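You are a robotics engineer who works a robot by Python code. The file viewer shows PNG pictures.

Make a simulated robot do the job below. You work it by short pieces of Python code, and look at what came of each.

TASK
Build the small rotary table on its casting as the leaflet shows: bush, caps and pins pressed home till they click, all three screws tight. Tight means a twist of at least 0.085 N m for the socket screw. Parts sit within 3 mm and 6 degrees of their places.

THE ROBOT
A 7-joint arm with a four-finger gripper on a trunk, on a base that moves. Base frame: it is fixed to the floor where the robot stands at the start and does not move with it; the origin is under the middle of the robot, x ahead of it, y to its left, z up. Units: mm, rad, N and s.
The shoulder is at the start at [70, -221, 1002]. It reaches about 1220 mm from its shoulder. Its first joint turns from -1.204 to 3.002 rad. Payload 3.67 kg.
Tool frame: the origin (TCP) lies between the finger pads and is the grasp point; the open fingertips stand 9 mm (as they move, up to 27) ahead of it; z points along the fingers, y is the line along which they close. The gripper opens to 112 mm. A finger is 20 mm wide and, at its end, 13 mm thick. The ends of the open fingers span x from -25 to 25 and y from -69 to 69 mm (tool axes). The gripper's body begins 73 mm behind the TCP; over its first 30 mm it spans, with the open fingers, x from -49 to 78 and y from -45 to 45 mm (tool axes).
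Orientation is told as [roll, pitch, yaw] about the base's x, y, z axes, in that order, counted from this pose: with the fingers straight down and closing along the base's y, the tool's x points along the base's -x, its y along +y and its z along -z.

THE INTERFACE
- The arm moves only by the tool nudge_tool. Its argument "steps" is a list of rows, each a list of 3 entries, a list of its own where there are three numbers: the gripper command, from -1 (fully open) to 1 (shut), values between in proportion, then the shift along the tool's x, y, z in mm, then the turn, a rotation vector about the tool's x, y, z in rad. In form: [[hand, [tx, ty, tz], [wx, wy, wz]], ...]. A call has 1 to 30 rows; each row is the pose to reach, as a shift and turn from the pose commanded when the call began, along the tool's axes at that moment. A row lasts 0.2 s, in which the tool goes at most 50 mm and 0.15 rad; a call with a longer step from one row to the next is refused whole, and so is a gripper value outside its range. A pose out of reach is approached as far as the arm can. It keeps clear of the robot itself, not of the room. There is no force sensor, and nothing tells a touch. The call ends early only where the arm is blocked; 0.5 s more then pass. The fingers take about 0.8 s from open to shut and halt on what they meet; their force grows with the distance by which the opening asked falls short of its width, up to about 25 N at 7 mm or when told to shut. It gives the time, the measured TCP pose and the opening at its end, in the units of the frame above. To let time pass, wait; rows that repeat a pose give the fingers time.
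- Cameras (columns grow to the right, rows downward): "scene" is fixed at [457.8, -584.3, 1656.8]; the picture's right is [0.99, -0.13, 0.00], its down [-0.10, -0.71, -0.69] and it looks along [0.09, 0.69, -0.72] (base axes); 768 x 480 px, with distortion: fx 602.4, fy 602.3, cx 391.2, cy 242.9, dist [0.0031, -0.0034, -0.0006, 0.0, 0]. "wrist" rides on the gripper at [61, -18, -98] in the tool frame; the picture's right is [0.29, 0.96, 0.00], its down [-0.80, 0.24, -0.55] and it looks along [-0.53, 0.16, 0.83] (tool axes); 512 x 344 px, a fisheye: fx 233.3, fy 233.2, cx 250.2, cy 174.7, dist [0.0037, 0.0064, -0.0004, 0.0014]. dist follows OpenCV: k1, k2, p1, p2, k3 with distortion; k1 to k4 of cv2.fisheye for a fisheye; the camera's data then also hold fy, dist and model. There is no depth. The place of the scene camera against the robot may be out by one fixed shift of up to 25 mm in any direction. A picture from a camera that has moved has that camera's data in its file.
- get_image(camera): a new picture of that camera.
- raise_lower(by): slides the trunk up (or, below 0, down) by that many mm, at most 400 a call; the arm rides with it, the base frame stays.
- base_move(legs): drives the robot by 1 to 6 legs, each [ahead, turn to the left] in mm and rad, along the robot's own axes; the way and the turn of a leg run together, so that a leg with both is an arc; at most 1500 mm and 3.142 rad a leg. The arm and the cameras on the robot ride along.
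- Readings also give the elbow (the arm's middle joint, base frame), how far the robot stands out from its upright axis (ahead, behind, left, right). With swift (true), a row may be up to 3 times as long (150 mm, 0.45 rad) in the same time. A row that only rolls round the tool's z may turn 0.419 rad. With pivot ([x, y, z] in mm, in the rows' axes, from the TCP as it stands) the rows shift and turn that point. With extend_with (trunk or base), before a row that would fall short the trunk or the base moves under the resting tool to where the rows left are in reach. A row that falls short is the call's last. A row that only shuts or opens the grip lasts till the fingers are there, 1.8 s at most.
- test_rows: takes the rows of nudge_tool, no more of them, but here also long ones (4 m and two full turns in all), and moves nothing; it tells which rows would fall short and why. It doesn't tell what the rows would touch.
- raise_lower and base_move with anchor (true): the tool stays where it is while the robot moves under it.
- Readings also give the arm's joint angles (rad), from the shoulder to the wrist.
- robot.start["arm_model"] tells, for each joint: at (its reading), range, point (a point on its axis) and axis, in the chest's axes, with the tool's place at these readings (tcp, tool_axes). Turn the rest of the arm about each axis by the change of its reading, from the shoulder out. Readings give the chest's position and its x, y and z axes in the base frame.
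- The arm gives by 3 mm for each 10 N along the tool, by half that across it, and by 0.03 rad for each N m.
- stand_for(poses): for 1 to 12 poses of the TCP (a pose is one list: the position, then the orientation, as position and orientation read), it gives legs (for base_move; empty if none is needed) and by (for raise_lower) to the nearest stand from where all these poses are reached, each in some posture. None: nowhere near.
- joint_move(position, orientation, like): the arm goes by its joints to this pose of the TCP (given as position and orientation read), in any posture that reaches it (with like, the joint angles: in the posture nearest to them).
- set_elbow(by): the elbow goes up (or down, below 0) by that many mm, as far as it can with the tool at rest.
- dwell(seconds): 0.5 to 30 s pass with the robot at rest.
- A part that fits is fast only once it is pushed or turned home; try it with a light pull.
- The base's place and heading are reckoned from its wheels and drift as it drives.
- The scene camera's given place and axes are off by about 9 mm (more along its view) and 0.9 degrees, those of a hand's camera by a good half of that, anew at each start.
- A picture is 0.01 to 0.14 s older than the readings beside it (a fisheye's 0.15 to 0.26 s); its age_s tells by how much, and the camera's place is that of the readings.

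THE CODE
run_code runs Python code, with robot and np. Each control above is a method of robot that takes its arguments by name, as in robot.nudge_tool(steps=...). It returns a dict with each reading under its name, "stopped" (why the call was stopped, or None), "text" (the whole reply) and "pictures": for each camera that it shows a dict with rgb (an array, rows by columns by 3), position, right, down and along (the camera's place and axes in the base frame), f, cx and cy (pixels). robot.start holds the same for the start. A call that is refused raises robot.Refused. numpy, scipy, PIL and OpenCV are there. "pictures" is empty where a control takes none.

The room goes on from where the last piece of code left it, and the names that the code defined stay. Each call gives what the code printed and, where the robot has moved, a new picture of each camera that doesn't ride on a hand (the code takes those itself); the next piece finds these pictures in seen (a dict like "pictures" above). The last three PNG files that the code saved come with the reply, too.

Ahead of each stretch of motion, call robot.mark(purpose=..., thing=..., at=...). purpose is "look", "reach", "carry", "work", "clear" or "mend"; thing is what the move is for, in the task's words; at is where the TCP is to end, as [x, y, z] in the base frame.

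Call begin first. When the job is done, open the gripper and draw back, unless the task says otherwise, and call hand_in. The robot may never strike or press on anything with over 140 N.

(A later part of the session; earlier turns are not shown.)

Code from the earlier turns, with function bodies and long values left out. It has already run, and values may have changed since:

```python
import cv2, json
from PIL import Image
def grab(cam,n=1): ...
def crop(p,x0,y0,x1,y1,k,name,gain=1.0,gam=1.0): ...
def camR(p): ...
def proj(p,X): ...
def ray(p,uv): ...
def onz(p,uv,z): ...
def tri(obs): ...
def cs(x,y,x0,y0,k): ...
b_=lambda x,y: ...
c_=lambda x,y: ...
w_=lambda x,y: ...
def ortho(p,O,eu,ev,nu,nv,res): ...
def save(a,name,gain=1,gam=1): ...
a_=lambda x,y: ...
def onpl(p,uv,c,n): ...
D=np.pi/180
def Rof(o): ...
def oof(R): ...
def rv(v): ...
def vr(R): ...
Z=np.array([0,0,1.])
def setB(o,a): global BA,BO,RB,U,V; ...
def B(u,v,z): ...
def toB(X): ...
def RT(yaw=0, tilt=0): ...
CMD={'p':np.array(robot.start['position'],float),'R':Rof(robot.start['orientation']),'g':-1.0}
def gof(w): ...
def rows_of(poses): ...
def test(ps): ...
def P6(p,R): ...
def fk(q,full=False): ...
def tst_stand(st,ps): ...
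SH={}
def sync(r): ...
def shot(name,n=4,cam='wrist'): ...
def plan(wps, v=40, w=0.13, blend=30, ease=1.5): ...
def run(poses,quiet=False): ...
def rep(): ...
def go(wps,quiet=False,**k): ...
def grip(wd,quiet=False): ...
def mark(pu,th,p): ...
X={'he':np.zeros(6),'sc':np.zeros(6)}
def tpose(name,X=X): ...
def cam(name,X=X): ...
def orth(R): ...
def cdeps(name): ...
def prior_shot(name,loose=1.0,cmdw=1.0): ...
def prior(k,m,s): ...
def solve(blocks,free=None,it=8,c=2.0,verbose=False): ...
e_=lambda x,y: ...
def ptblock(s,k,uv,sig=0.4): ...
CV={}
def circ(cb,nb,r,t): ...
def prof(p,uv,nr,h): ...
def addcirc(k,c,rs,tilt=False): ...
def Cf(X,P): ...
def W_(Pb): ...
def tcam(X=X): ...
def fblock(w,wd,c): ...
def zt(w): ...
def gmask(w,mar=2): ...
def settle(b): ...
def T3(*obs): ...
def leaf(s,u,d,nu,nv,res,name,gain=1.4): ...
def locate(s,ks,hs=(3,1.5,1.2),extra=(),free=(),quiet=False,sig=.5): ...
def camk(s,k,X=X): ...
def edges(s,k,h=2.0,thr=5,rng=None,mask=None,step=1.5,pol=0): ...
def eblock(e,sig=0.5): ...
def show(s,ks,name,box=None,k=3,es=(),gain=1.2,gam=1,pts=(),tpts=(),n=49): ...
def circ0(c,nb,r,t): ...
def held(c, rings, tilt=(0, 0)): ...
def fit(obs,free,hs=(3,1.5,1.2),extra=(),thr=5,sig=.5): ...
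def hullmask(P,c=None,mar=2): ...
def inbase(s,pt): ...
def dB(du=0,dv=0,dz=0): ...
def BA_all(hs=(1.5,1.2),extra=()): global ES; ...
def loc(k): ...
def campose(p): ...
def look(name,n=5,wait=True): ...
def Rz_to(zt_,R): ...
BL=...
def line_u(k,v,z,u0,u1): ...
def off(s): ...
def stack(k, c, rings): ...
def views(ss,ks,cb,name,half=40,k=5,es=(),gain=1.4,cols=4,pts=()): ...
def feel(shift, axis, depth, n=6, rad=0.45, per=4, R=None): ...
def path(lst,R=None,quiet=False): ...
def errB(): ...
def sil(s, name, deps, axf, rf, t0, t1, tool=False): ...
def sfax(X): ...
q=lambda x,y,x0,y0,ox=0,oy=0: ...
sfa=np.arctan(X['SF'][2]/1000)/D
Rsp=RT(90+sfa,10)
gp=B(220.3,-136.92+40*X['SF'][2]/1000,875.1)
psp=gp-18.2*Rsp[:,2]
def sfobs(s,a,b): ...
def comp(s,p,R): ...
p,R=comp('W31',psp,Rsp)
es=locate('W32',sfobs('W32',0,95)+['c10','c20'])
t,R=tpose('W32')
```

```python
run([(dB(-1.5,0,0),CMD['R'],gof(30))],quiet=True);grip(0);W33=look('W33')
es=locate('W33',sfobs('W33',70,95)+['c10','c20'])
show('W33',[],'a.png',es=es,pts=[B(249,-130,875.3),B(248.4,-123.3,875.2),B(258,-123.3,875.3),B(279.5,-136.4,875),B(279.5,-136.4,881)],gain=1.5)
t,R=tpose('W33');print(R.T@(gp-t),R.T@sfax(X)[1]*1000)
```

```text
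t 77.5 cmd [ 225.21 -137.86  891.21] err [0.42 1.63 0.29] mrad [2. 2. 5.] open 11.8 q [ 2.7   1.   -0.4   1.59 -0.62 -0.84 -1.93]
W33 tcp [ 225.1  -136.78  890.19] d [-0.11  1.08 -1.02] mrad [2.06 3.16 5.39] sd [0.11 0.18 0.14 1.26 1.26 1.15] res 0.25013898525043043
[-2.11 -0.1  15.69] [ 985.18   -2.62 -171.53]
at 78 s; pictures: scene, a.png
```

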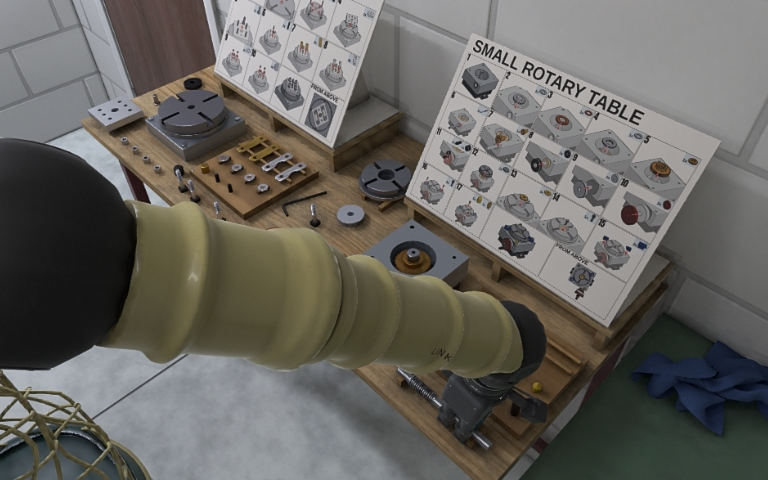

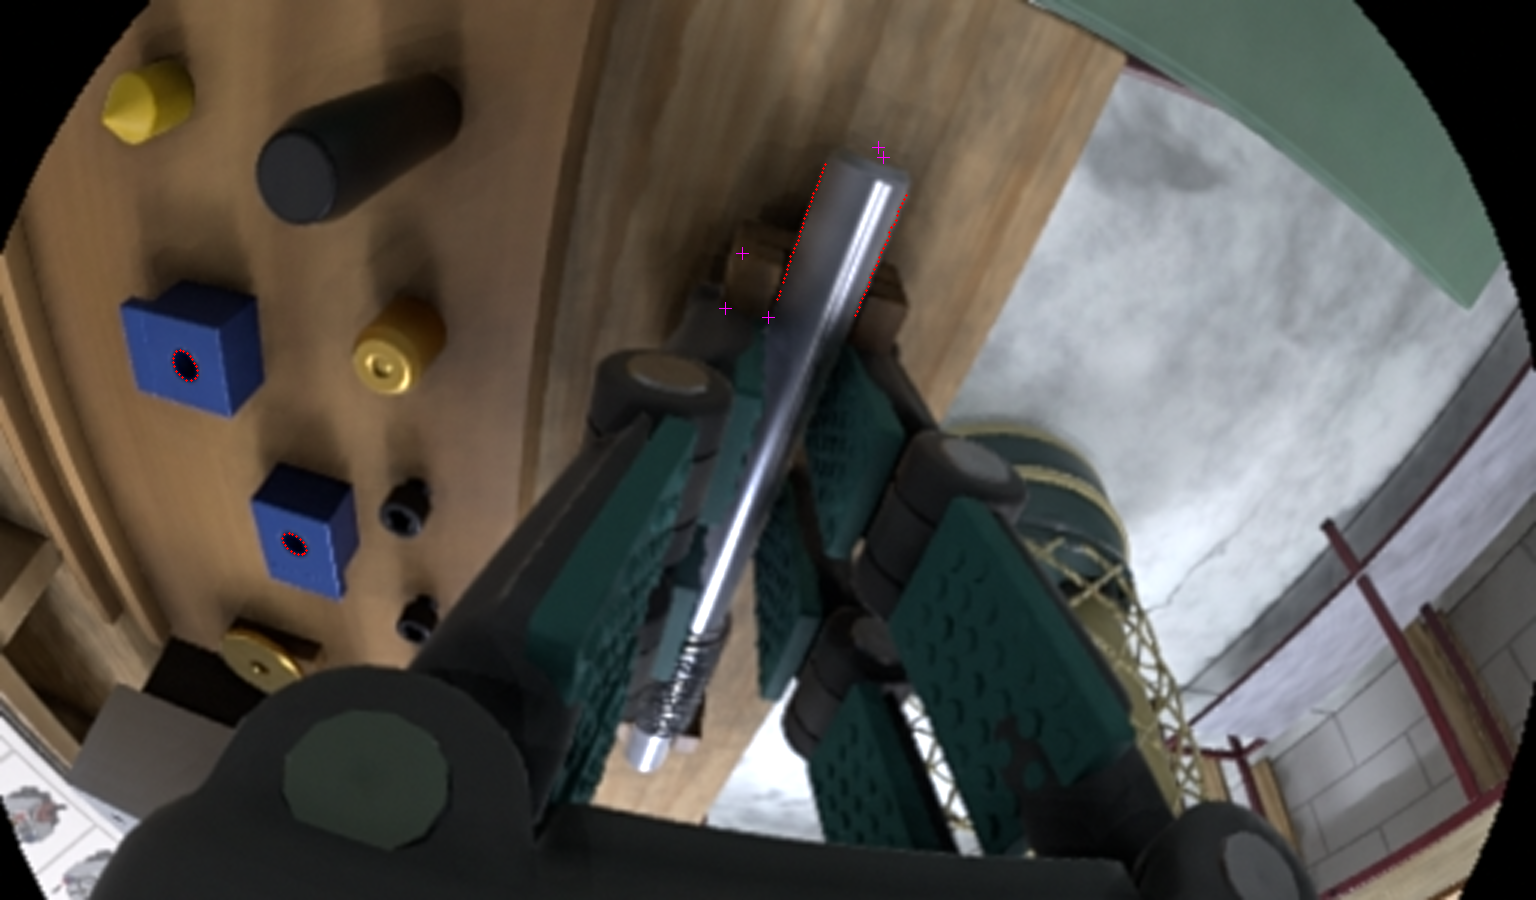

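```python
ca=X['C'][3]/1000/D
Rin=RT(ca,10);pin=B(37,-197,921.5)-17*Rin[:,2]
mark('carry','worm shaft',pin+V*100)
go([(dB(0,0,35),None,None,15),(B(160,-200,955),RT(55,10)),(pin-V*15+Z*3,Rin),(pin,Rin,None,10)],v=35,w=.13);W34=look('W34');S34=shot('S34',4,'scene')
show('W34',['bore','boss','eF','eR','eL'],'a.png',gain=1.5)
```

```text
t 81.9 cmd [  37.01 -199.95  938.24] err [-0.94  1.54 -0.64] mrad [5. 3. 5.] open 11.8 q [ 2.67  0.44 -0.58  2.19  0.22 -0.18 -0.85]
at 82 s; pictures: scene, a.png
```

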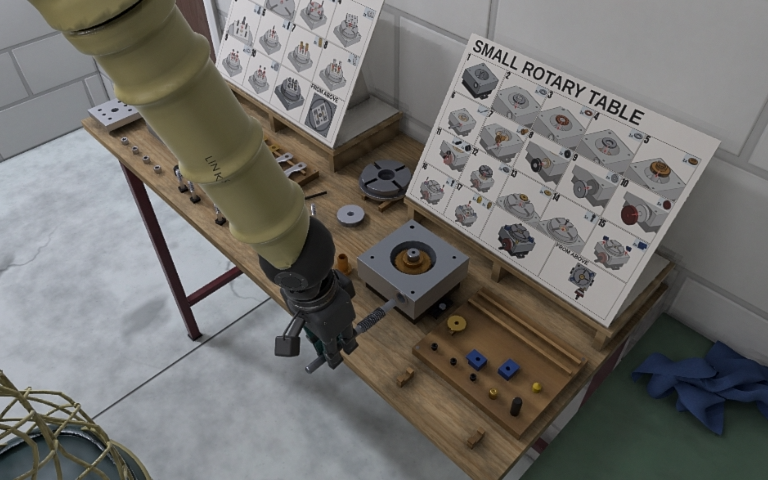

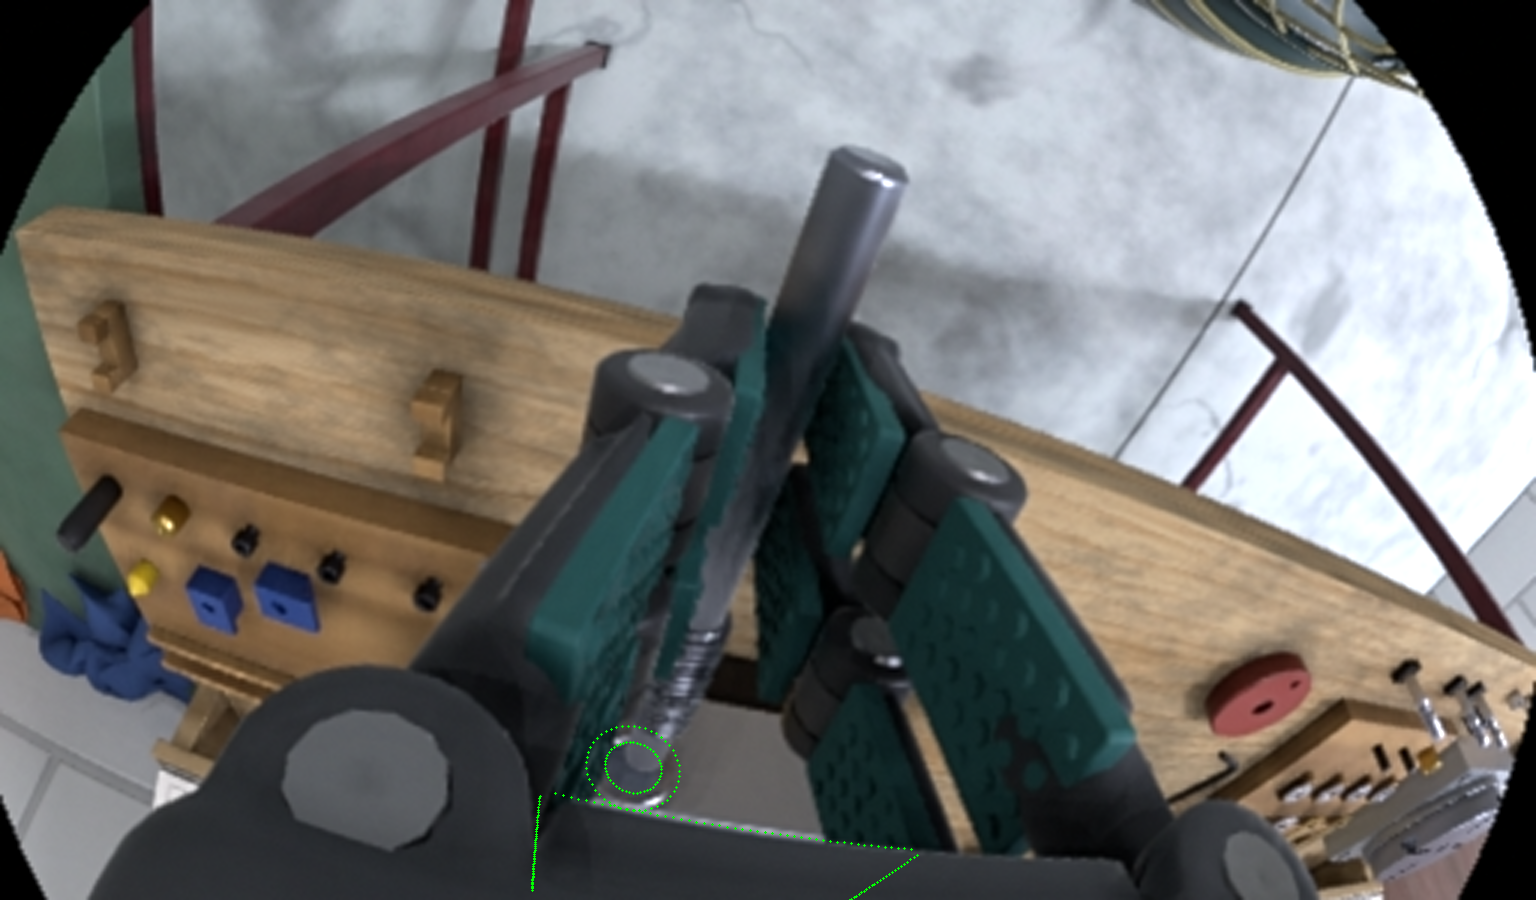

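```python
X['SG']=np.array([37.,921.5,0,0]);X['SGe']=np.array([-254.5,5.2])
def sgax(X): a=np.array([X['SG'][2]/1000,1,X['SG'][3]/1000]);return B(X['SG'][0],-100,X['SG'][1]),RB@a/np.linalg.norm(a)
def sgobs(s,a,b,worm=False): return [(s,k) for k in sil(s,f'sg{a}',['SG','SFr'],sgax,(lambda X:X['SFr'][1]) if worm else (lambda X:X['SFr'][0]),a+100,b+100)]
CV['sgend']=(['SG','SGe'],lambda X,t:circ0(sgax(X)[0]+sgax(X)[1]*(X['SGe'][0]+100),sgax(X)[1],X['SGe'][1],t),True)
W34['hmask']=np.zeros((344,512),bool)
W34['hmask'][:]=gmask(12,0)
pol=np.array([(245,195),(226,275),(275,280),(268,254),(252,236),(250,195)]);m=np.zeros((344,512),np.uint8);cv2.fillPoly(m,[np.array([(243,195),(222,215),(205,245),(200,265),(272,276),(265,252),(250,236),(249,195)])],1);W34['hmask']&=~(m>0)
es=locate('W34',['c10','c20','hw0','hw1','hwh0','eF'],hs=(2,1.2))
obs=sgobs('W34',-252,-228)+sgobs('S34',-252,-236)+sgobs('S34',-148,-110,True)+sgobs('S34',-102,-84)+[sgobs('W34',-102,-82)[0],sgobs('W34',-148,-110,True)[0]]
e2=fit(obs,['SG'],hs=(2,1.2),thr=3)
a=show('W34',['bore','boss'],None,(180,190,280,280),9,es=es+e2,gain=1.7);b=show('S34',[],None,(295,275,425,385),7,es=e2,gain=1.5)
Image.fromarray(a).save('a.png');Image.fromarray(b).save('b.png');show('W34',['sgend'],'c.png',(240,35,320,115),8,es=e2)
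```

```text
W34 tcp [  36.08 -199.35  938.76] d [-0.94  0.61  0.52] mrad [4.03 5.87 6.27] sd [0.31 0.29 0.21 0.95 0.99 0.89] res 0.1549083932493719
fit res 0.147 {'SG': ([35.84, 924.33, -5.18, 17.09], [0.33, 0.7, 2.42, 5.9])}
at 82 s; pictures: a.png, b.png, c.png
```

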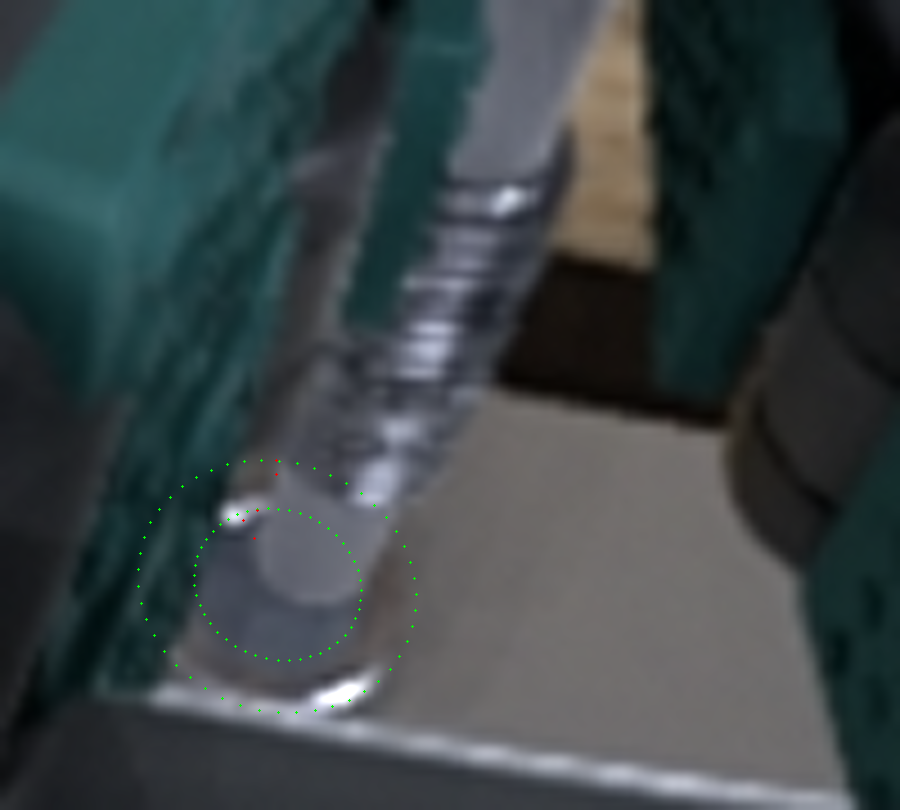

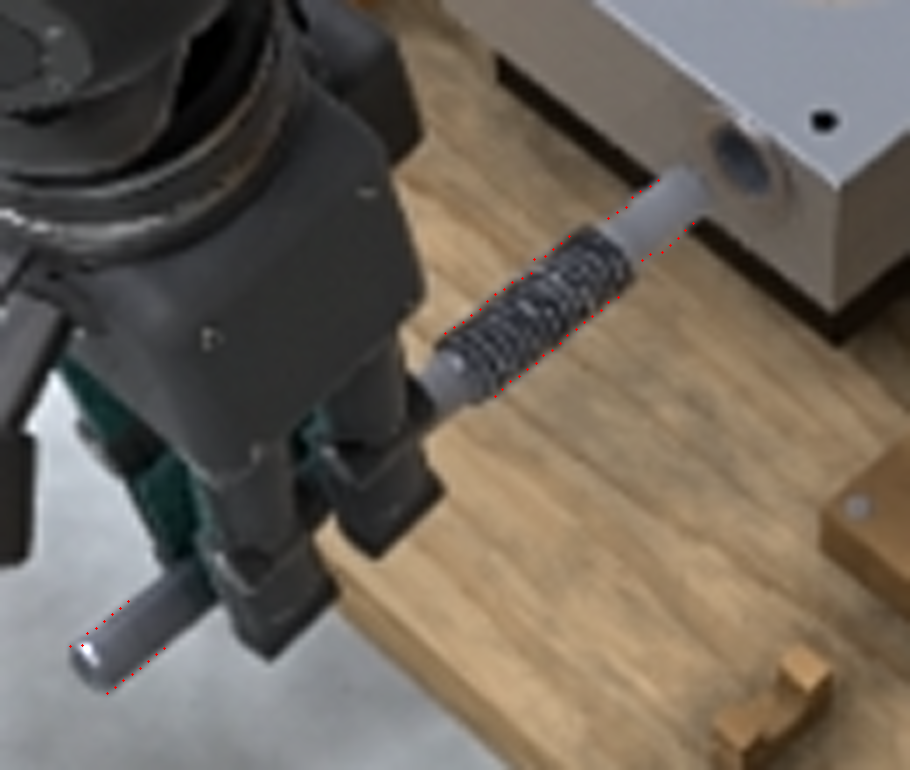

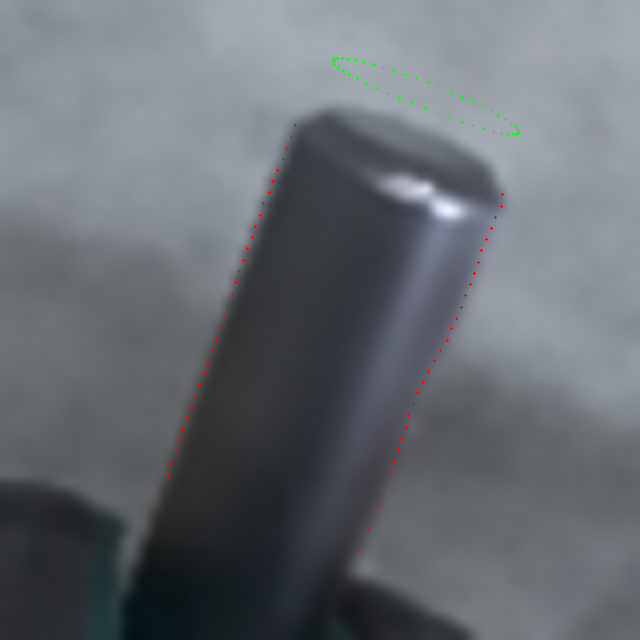

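```python
m=np.zeros((344,512),np.uint8);cv2.fillPoly(m,[np.array([(252,190),(236,195),(222,225),(201,243),(200,265),(272,276),(265,252),(251,236),(250,195)])],1);W34['hmask']&=~(m>0)
X['BR']=np.array([37.,-66.,921.5]);X['BRr']=np.array([9.3,14.])
eb=fit([('W34','bore',(np.pi*.9,np.pi*2.05)),('S1','bore'),('S34','bore')],['BR','BRr'],hs=(1.5,1.2),thr=3,extra=[prior('BR',[37,-66.1,921.5],[3,.3,3]),prior('BRr',[9.3,14],[1,1])])
X['SG']=np.array([35.3,922.5,-6,5])
obs=sgobs('W34',-249,-228)+sgobs('S34',-250,-236)+sgobs('S34',-148,-110,True)+sgobs('S34',-102,-84)+[sgobs('W34',-98,-82)[1],sgobs('W34',-146,-110,True)[1],sgobs('W34',-170,-155)[1]]
e2=fit(obs,['SG'],hs=(1.5,1.2),thr=3)
X['SGt']=np.array([-77.,5.6]);CV['sgtip']=(['SG','SGt'],lambda X,t:circ0(sgax(X)[0]+sgax(X)[1]*(X['SGt'][0]+100),sgax(X)[1],X['SGt'][1],t),True)
show('W34',['bore','sgtip'],'a.png',(180,190,280,280),9,es=eb+e2,gain=1.7,n=25);show('S34',['sgtip','bore'],'b.png',(365,280,425,330),14,es=eb,gain=1.5,n=25)
```

```text
fit res 0.207 {'BR': ([36.73, -65.84, 923.55], [0.25, 0.23, 0.45]), 'BRr': ([9.2, 14.0], [0.2, 1.0])}
fit res 0.166 {'SG': ([34.58, 922.19, -14.29, 1.21], [0.28, 0.71, 2.13, 6.04])}
at 82 s; pictures: a.png, b.png
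```

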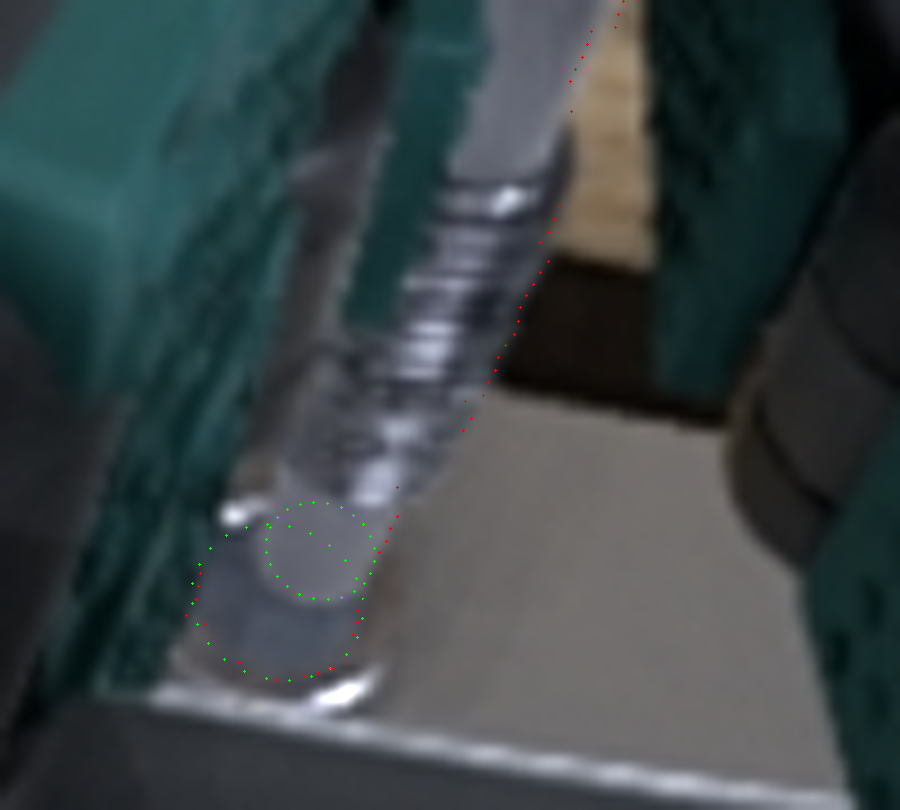

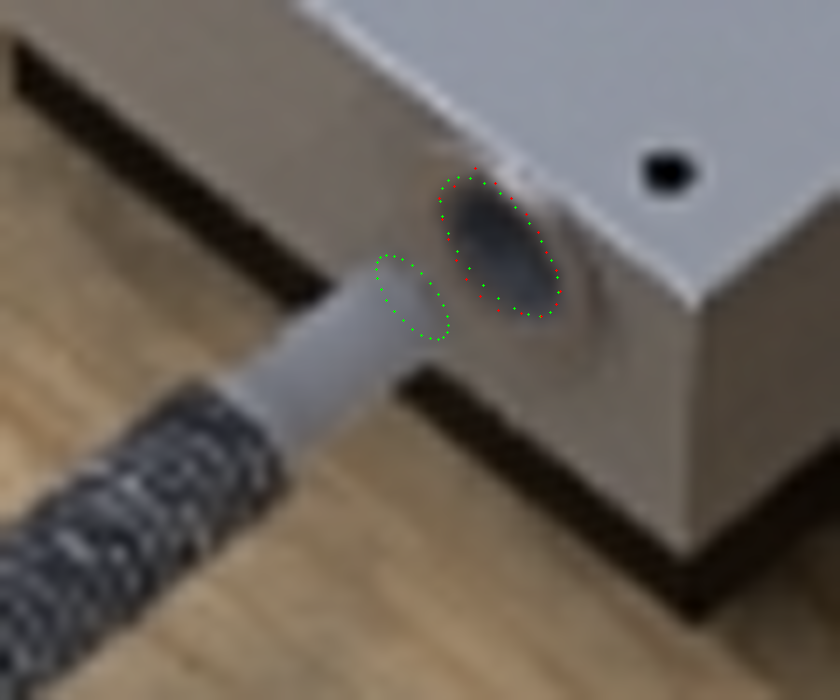

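```python
def align(pt,ax,tp,ta,adv=0):
    # new command so that the held point pt (axis ax) lands on tp (axis ta), then adv along ta
    Rc=Rz_to(ta,np.stack([U,V,ax],1))@np.linalg.inv(np.stack([U,V,ax],1)) if False else None
    a=np.cross(ax,ta);s=np.linalg.norm(a);Rc=rv(a/s*np.arctan2(s,ax@ta)) if s>1e-9 else np.eye(3)
    return tp+Rc@(CMD['p']-pt)+ta*adv,Rc@CMD['R']
def boreax(v): 
    a=RB@np.array([-X['C'][3]/1000,1,0]);return W_(X['BR'])+a*(v-X['BR'][1]),a
pt,ax=sgax(X);tp,ta=boreax(-100);tp=tp-Z*.7
p1,R1=align(pt,ax,tp,ta,5);p2,_=align(pt,ax,tp,ta,33)
go([(p1,R1),(p2,R1)],v=8,blend=3);W35=look('W35');S35=shot('S35',4,'scene')
show('W35',['bore','eF'],'a.png',(160,170,320,290),7,gain=1.7,n=25);show('S35',['bore'],'b.png',(315,275,425,365),8,gain=1.5,n=25)
```

```text
t 84.1 cmd [  38.23 -166.95  939.02] err [-0.26  1.19  1.18] mrad [3. 3. 7.] open 11.8 q [ 2.62  0.42 -0.54  2.12  0.23 -0.23 -0.82]
at 85 s; pictures: scene, a.png, b.png
```

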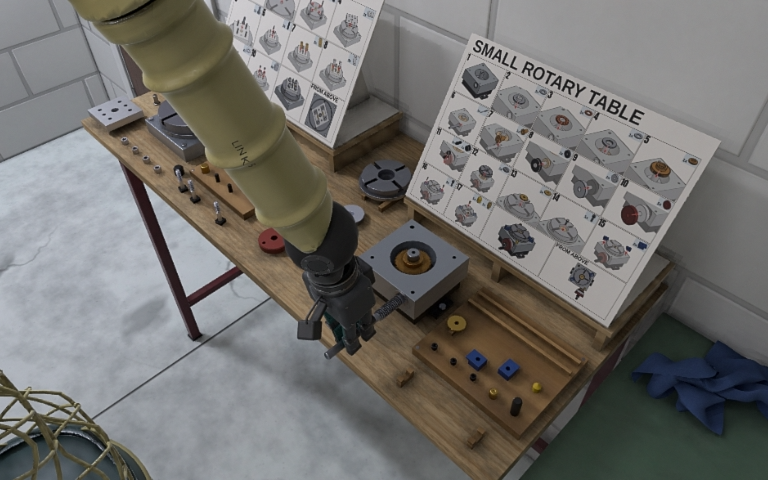

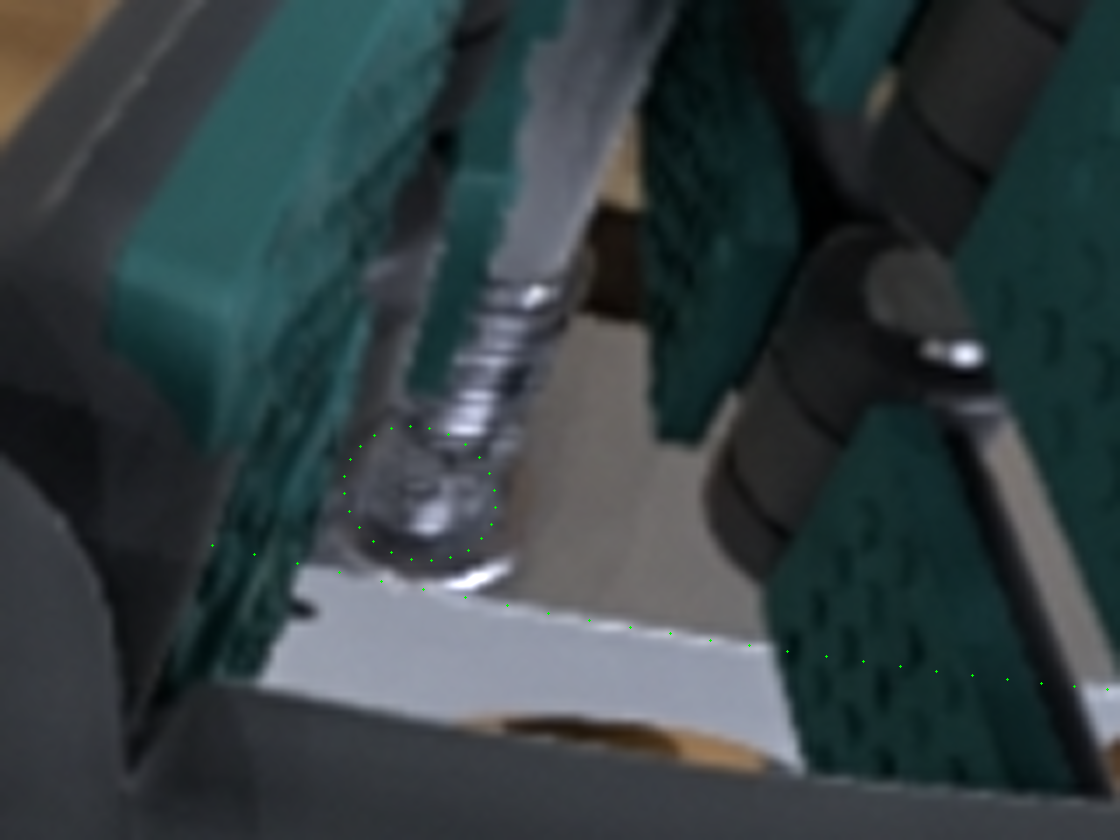

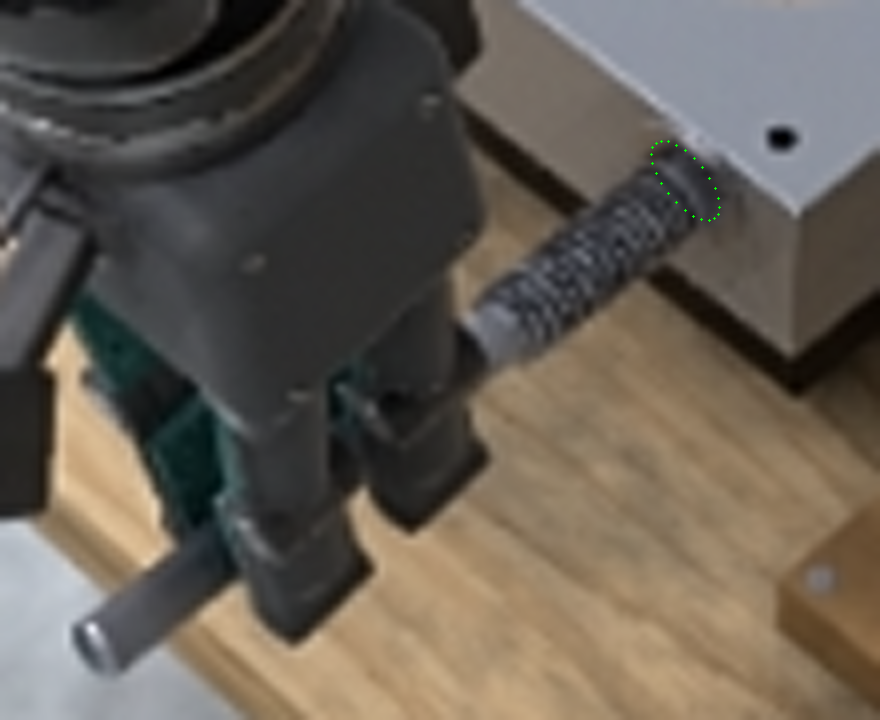

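```python
W35['hmask']=W34['hmask'].copy()
es=locate('W35',['c10','c20','hw0','hw1','hwh0','eF','nail0'],hs=(2,1.2))
t,R=tpose('W34');pt,ax=sgax(X);SHT=(R.T@(pt-t),R.T@ax);print(SHT)
def sg_from(s):
    t,R=tpose(s);p=toB(t+R@SHT[0]);a=(R@SHT[1])@RB;p=p+a*(-100-p[1])/a[1];X['SG']=np.array([p[0],p[2],1000*a[0]/a[1],1000*a[2]/a[1]]);print('from hand',X['SG'])
sg_from('W35')
obs=sgobs('W35',-216,-195)+sgobs('S35',-217,-203)+sgobs('S35',-115,-80,True)+[sgobs('W35',-113,-78,True)[1],sgobs('W35',-137,-122)[1]]
e2=fit(obs,['SG'],hs=(1.5,1.2),thr=3)
X['SGt']=np.array([-72.,8.2])
show('W35',['bore','sgtip'],'a.png',(195,220,245,265),16,gain=1.7,n=25,es=es+e2)
```

```text
W35 tcp [  37.78 -165.35  939.91] d [-0.45  1.6   0.89] mrad [1.07 5.54 7.04] sd [0.3  0.26 0.16 0.95 1.01 0.85] res 0.2360343888203305
(array([-94.83,   0.29,  33.96]), array([-0.98,  0.  ,  0.18]))
from hand [ 37.34 923.02  -5.66  -3.02]
fit res 0.115 {'SG': ([36.6, 921.19, -11.99, -16.59], [0.28, 0.73, 2.71, 7.84])}
at 85 s; pictures: a.png
```

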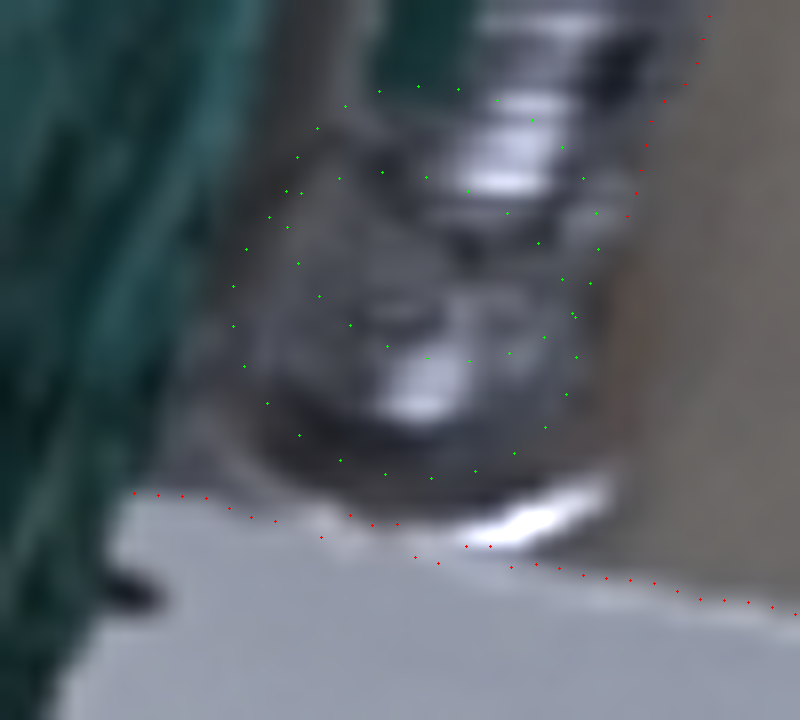

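```python
mark('work','worm shaft',CMD['p']+ta*66)
go([(CMD['p']-U*.3+ta*11,None)],v=4)
print(errB())
if errB()[1]>-1.8:
    go([(CMD['p']+ta*30,None)],v=10)
W36=look('W36');S36=shot('S36',4,'scene');rep()
W36['hmask']=W34['hmask'].copy()
es=locate('W36',['c10','c20','hw0','hw1','hwh0','eF','nail0','bw0','hFR','hFL'],hs=(3,2,1.2));sg_from('W36')
show('W36',['bore','eF'],'a.png',gain=1.5,n=25,es=es)
```

```text
t 85.7 cmd [  37.88 -155.95  939.02] err [-0.25  1.76 -0.72] mrad [-6.  7. 11.] open 11.8 q [ 2.6   0.4  -0.54  2.1   0.3  -0.25 -0.87]
[-0.25  1.76 -0.72]
t 87.0 cmd [  37.73 -125.95  939.02] err [-1.09  1.21 -1.02] mrad [-7.  6.  4.] open 11.8 q [ 2.56  0.38 -0.51  2.04  0.31 -0.29 -0.84]
t 87.5 cmd [  37.73 -125.95  939.02] err [-0.98  1.5  -1.12] mrad [-6.  6.  4.] open 11.8 q [ 2.56  0.38 -0.51  2.04  0.31 -0.29 -0.84]
W36 tcp [  36.79 -125.11  939.2 ] d [-0.94  0.84  0.18] mrad [-7.07  7.7   4.71] sd [0.24 0.19 0.14 0.97 1.   0.73] res 0.17979861823427573
from hand [ 36.6  922.23  -3.37 -11.16]
at 88 s; pictures: scene, a.png
```

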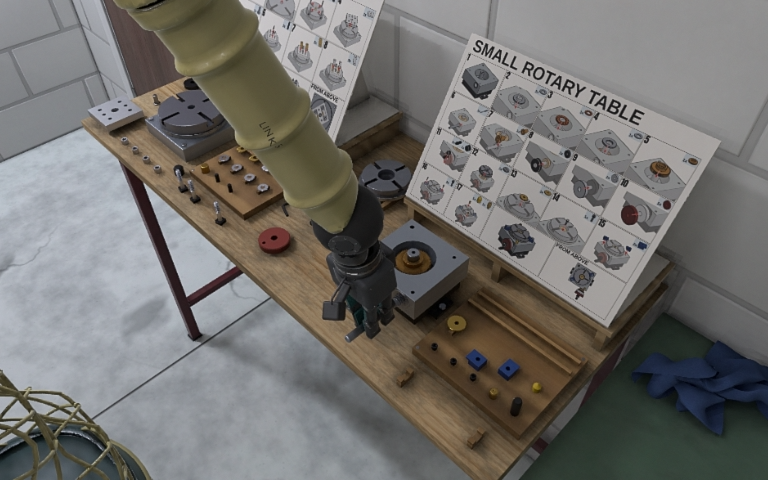

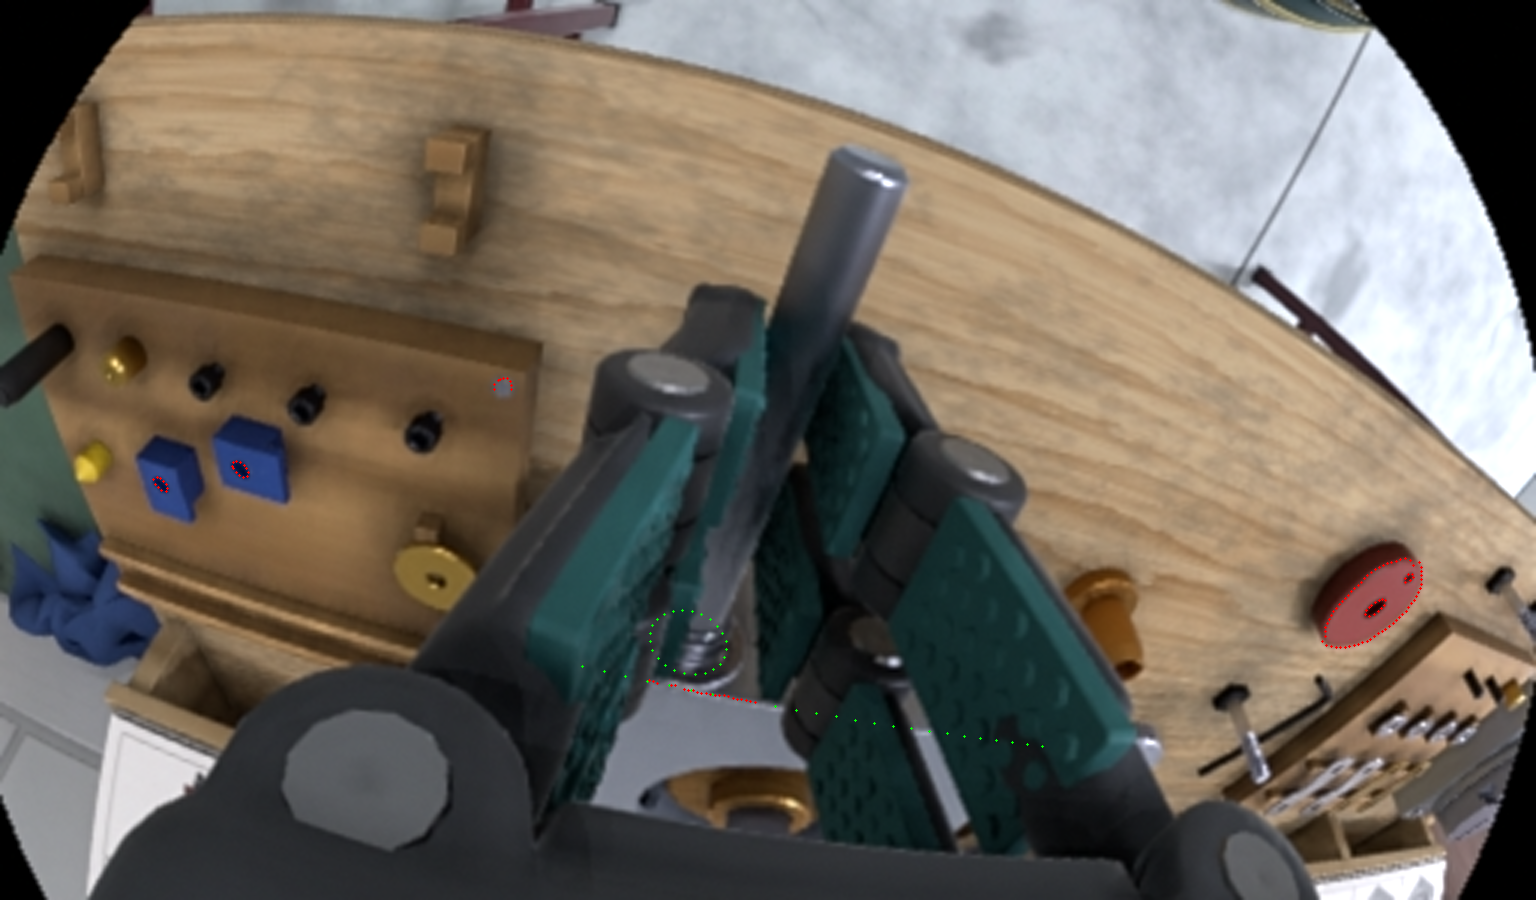

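```python
def turn(rvb,about,shift=0):
    Rc=rv(RB@np.array(rvb,float));return about+Rc@(CMD['p']-about)+shift,Rc@CMD['R']
p,R=turn([.006,0,0],B(36.7,-55,922),ta*26)
go([(p,R)],v=8);W37=look('W37');rep();W37['hmask']=W34['hmask'].copy()
es=locate('W37',['c10','c20','hw0','hw1','hwh0','eF','nail0','bw0','hFR','pocket'],hs=(3,2,1.2));sg_from('W37')
show('W37',['bore','eF','pocket'],'a.png',(150,150,350,290),6,gain=1.5,n=25)
```

```text
t 88.9 cmd [  37.61 -100.05  938.6 ] err [-0.45  3.08 -0.6 ] mrad [ 1. -3.  5.] open 11.8 q [ 2.53  0.37 -0.49  1.99  0.32 -0.3  -0.82]
t 89.4 cmd [  37.61 -100.05  938.6 ] err [-0.45  3.08 -0.6 ] mrad [ 1. -3.  5.] open 11.8 q [ 2.53  0.37 -0.49  1.99  0.32 -0.3  -0.82]
W37 tcp [ 38.06 -98.8  938.39] d [ 0.46  1.25 -0.21] mrad [-1.32  1.85  5.54] sd [0.15 0.11 0.1  0.88 0.82 0.59] res 0.16487930256309485
from hand [ 38.06 921.7   -4.13   0.58]
at 89 s; pictures: scene, a.png
```

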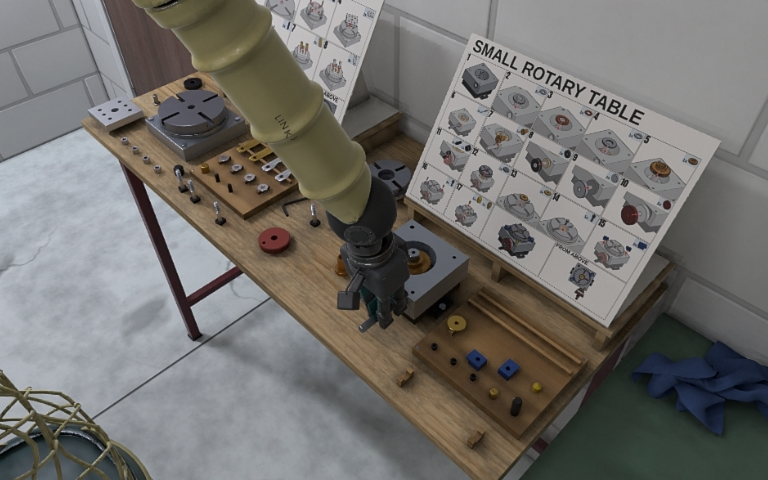

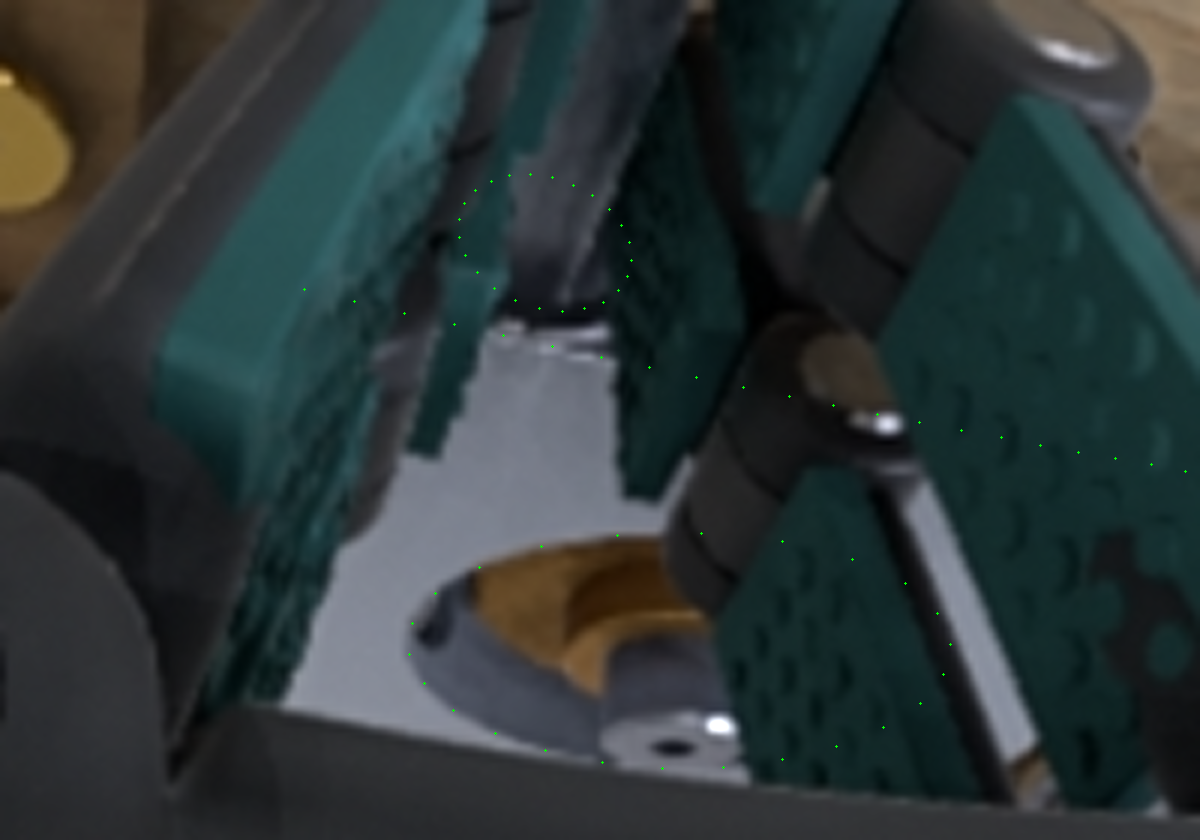

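```python
grip(26);W38=look('W38');S38=shot('S38',4,'scene')
X['TW38']=X['TW37'].copy()
es=locate('W38',['c10','c20','hw0','hw1','hwh0','eF','nail0','bw0','hFR','pocket'],hs=(2,1.2))
X['SG']=np.array([37.3,919.5,-5,40])
W38['hmask']=gmask(26,0)
obs=sgobs('W38',-149,-72)+sgobs('S38',-150,-138)
e2=fit(obs,['SG'],hs=(3,1.5,1.2),thr=3)
X['SGe'][:]=[-152.4,5.2]
show('W38',['bore','sgend'],'a.png',(190,30,330,260),4,gain=1.6,n=25,es=e2);show('S38',['bore','sgend'],'b.png',(335,275,425,350),9,gain=1.5,n=25,es=e2)
```

```text
t 90.2 cmd [  37.61 -100.05  938.6 ] err [0.51 2.2  1.  ] mrad [ 1. -1.  5.] open 26.2 q [ 2.52  0.37 -0.48  1.99  0.32 -0.31 -0.82]
W38 tcp [ 37.92 -98.55 938.87] d [0.31 1.51 0.27] mrad [-1.45  2.26  5.34] sd [0.17 0.13 0.1  0.96 0.86 0.61] res 0.16964224144811846
fit res 0.142 {'SG': ([38.2, 916.73, -3.89, 60.57], [0.12, 0.69, 3.79, 21.65])}
at 91 s; pictures: scene, a.png, b.png
```

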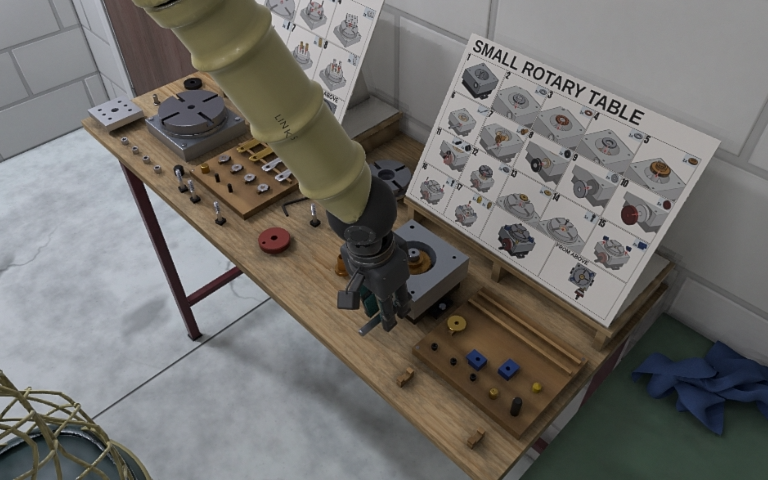

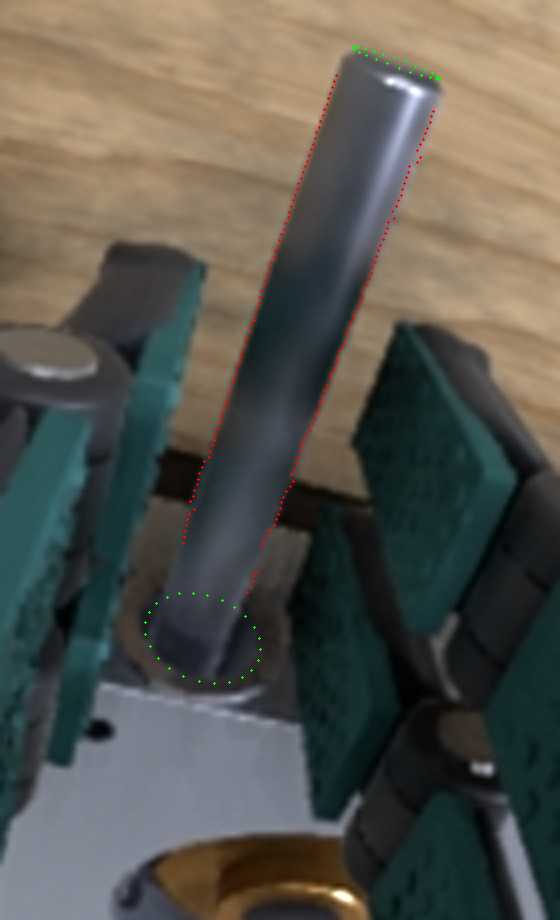

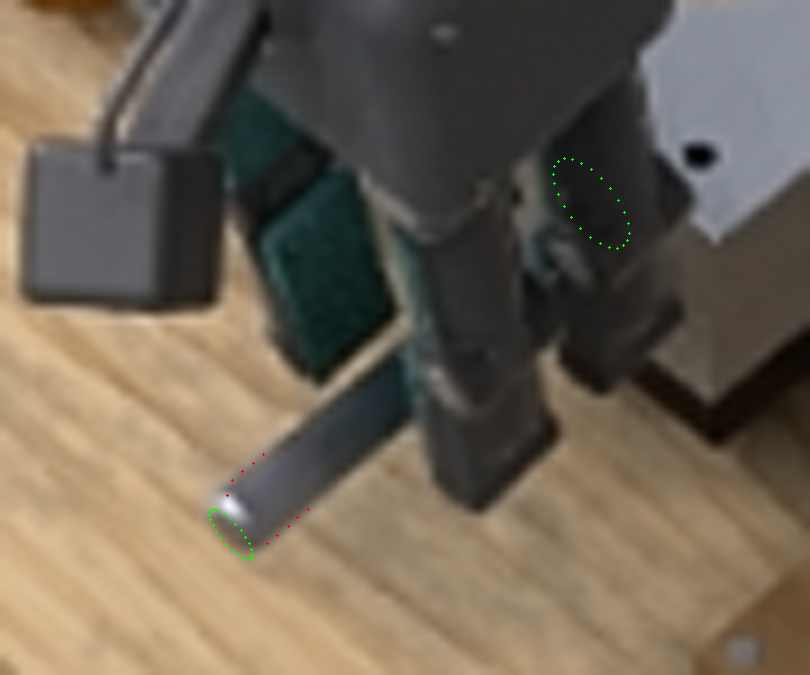

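```python
obs=sgobs('W38',-149,-72)+sgobs('S38',-150,-119)
e2=fit(obs,['SG'],hs=(1.5,1.2),thr=3)
m=np.zeros((344,512),np.uint8);W38['hmask']=gmask(26,0);W38['hmask'][170:215,222:262]=False
BL+= [SH[s]['prior'] for s in ['W34','W38']]
eb=fit([('W34','bore',(np.pi*.9,np.pi*2.05)),('S1','bore'),('S34','bore'),('W38','bore',(np.pi*.85,np.pi*2.15))],['BR','BRr'],hs=(1.5,1.2),thr=3,extra=[prior('BR',[37,-66.1,921.5],[3,1,3]),prior('BRr',[9.3,14],[1,1])])
BL=BL[:-2]
mark('reach','worm shaft',dB(0,-35,-6))
go([(dB(0.1,-35,-6),None)],v=15);W39=look('W39')
X['TW39']=X['TW38'].copy();W39['hmask']=gmask(26,0)
es=locate('W39',['c10','c20','hw0','hw1','hwh0','eF','nail0','bw0','hFR','pocket'],hs=(2,1.2))
t,R=tpose('W39');pt,ax=sgax(X);print('shaft in tool',R.T@(pt-t),R.T@ax)
show('W39',['bore','sgend'],'a.png',(170,60,350,290),4,gain=1.6,n=25);show('W38',['bore'],'b.png',(210,165,270,215),12,gain=1.6,n=25,es=eb)
```

```text
fit res 0.205 {'SG': ([38.29, 917.32, -4.49, 55.14], [0.12, 0.65, 3.73, 20.76])}
fit res 0.187 {'BR': ([36.55, -65.48, 923.04], [0.18, 0.34, 0.45]), 'BRr': ([9.03, 14.0], [0.16, 1.0])}
t 92.0 cmd [  37.71 -135.05  932.6 ] err [-0.3   2.35  0.2 ] mrad [ 1. -1.  5.] open 26.2 q [ 2.57  0.4  -0.51  2.06  0.3  -0.25 -0.84]
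W39 tcp [  38.01 -134.44  932.56] d [ 0.31  0.61 -0.04] mrad [-3.13  3.23  5.4 ] sd [0.25 0.21 0.13 0.97 0.92 0.78] res 0.2586748371281468
shaft in tool [-31.24  -0.36  21.04] [-0.99  0.    0.12]
at 92 s; pictures: scene, a.png, b.png
```

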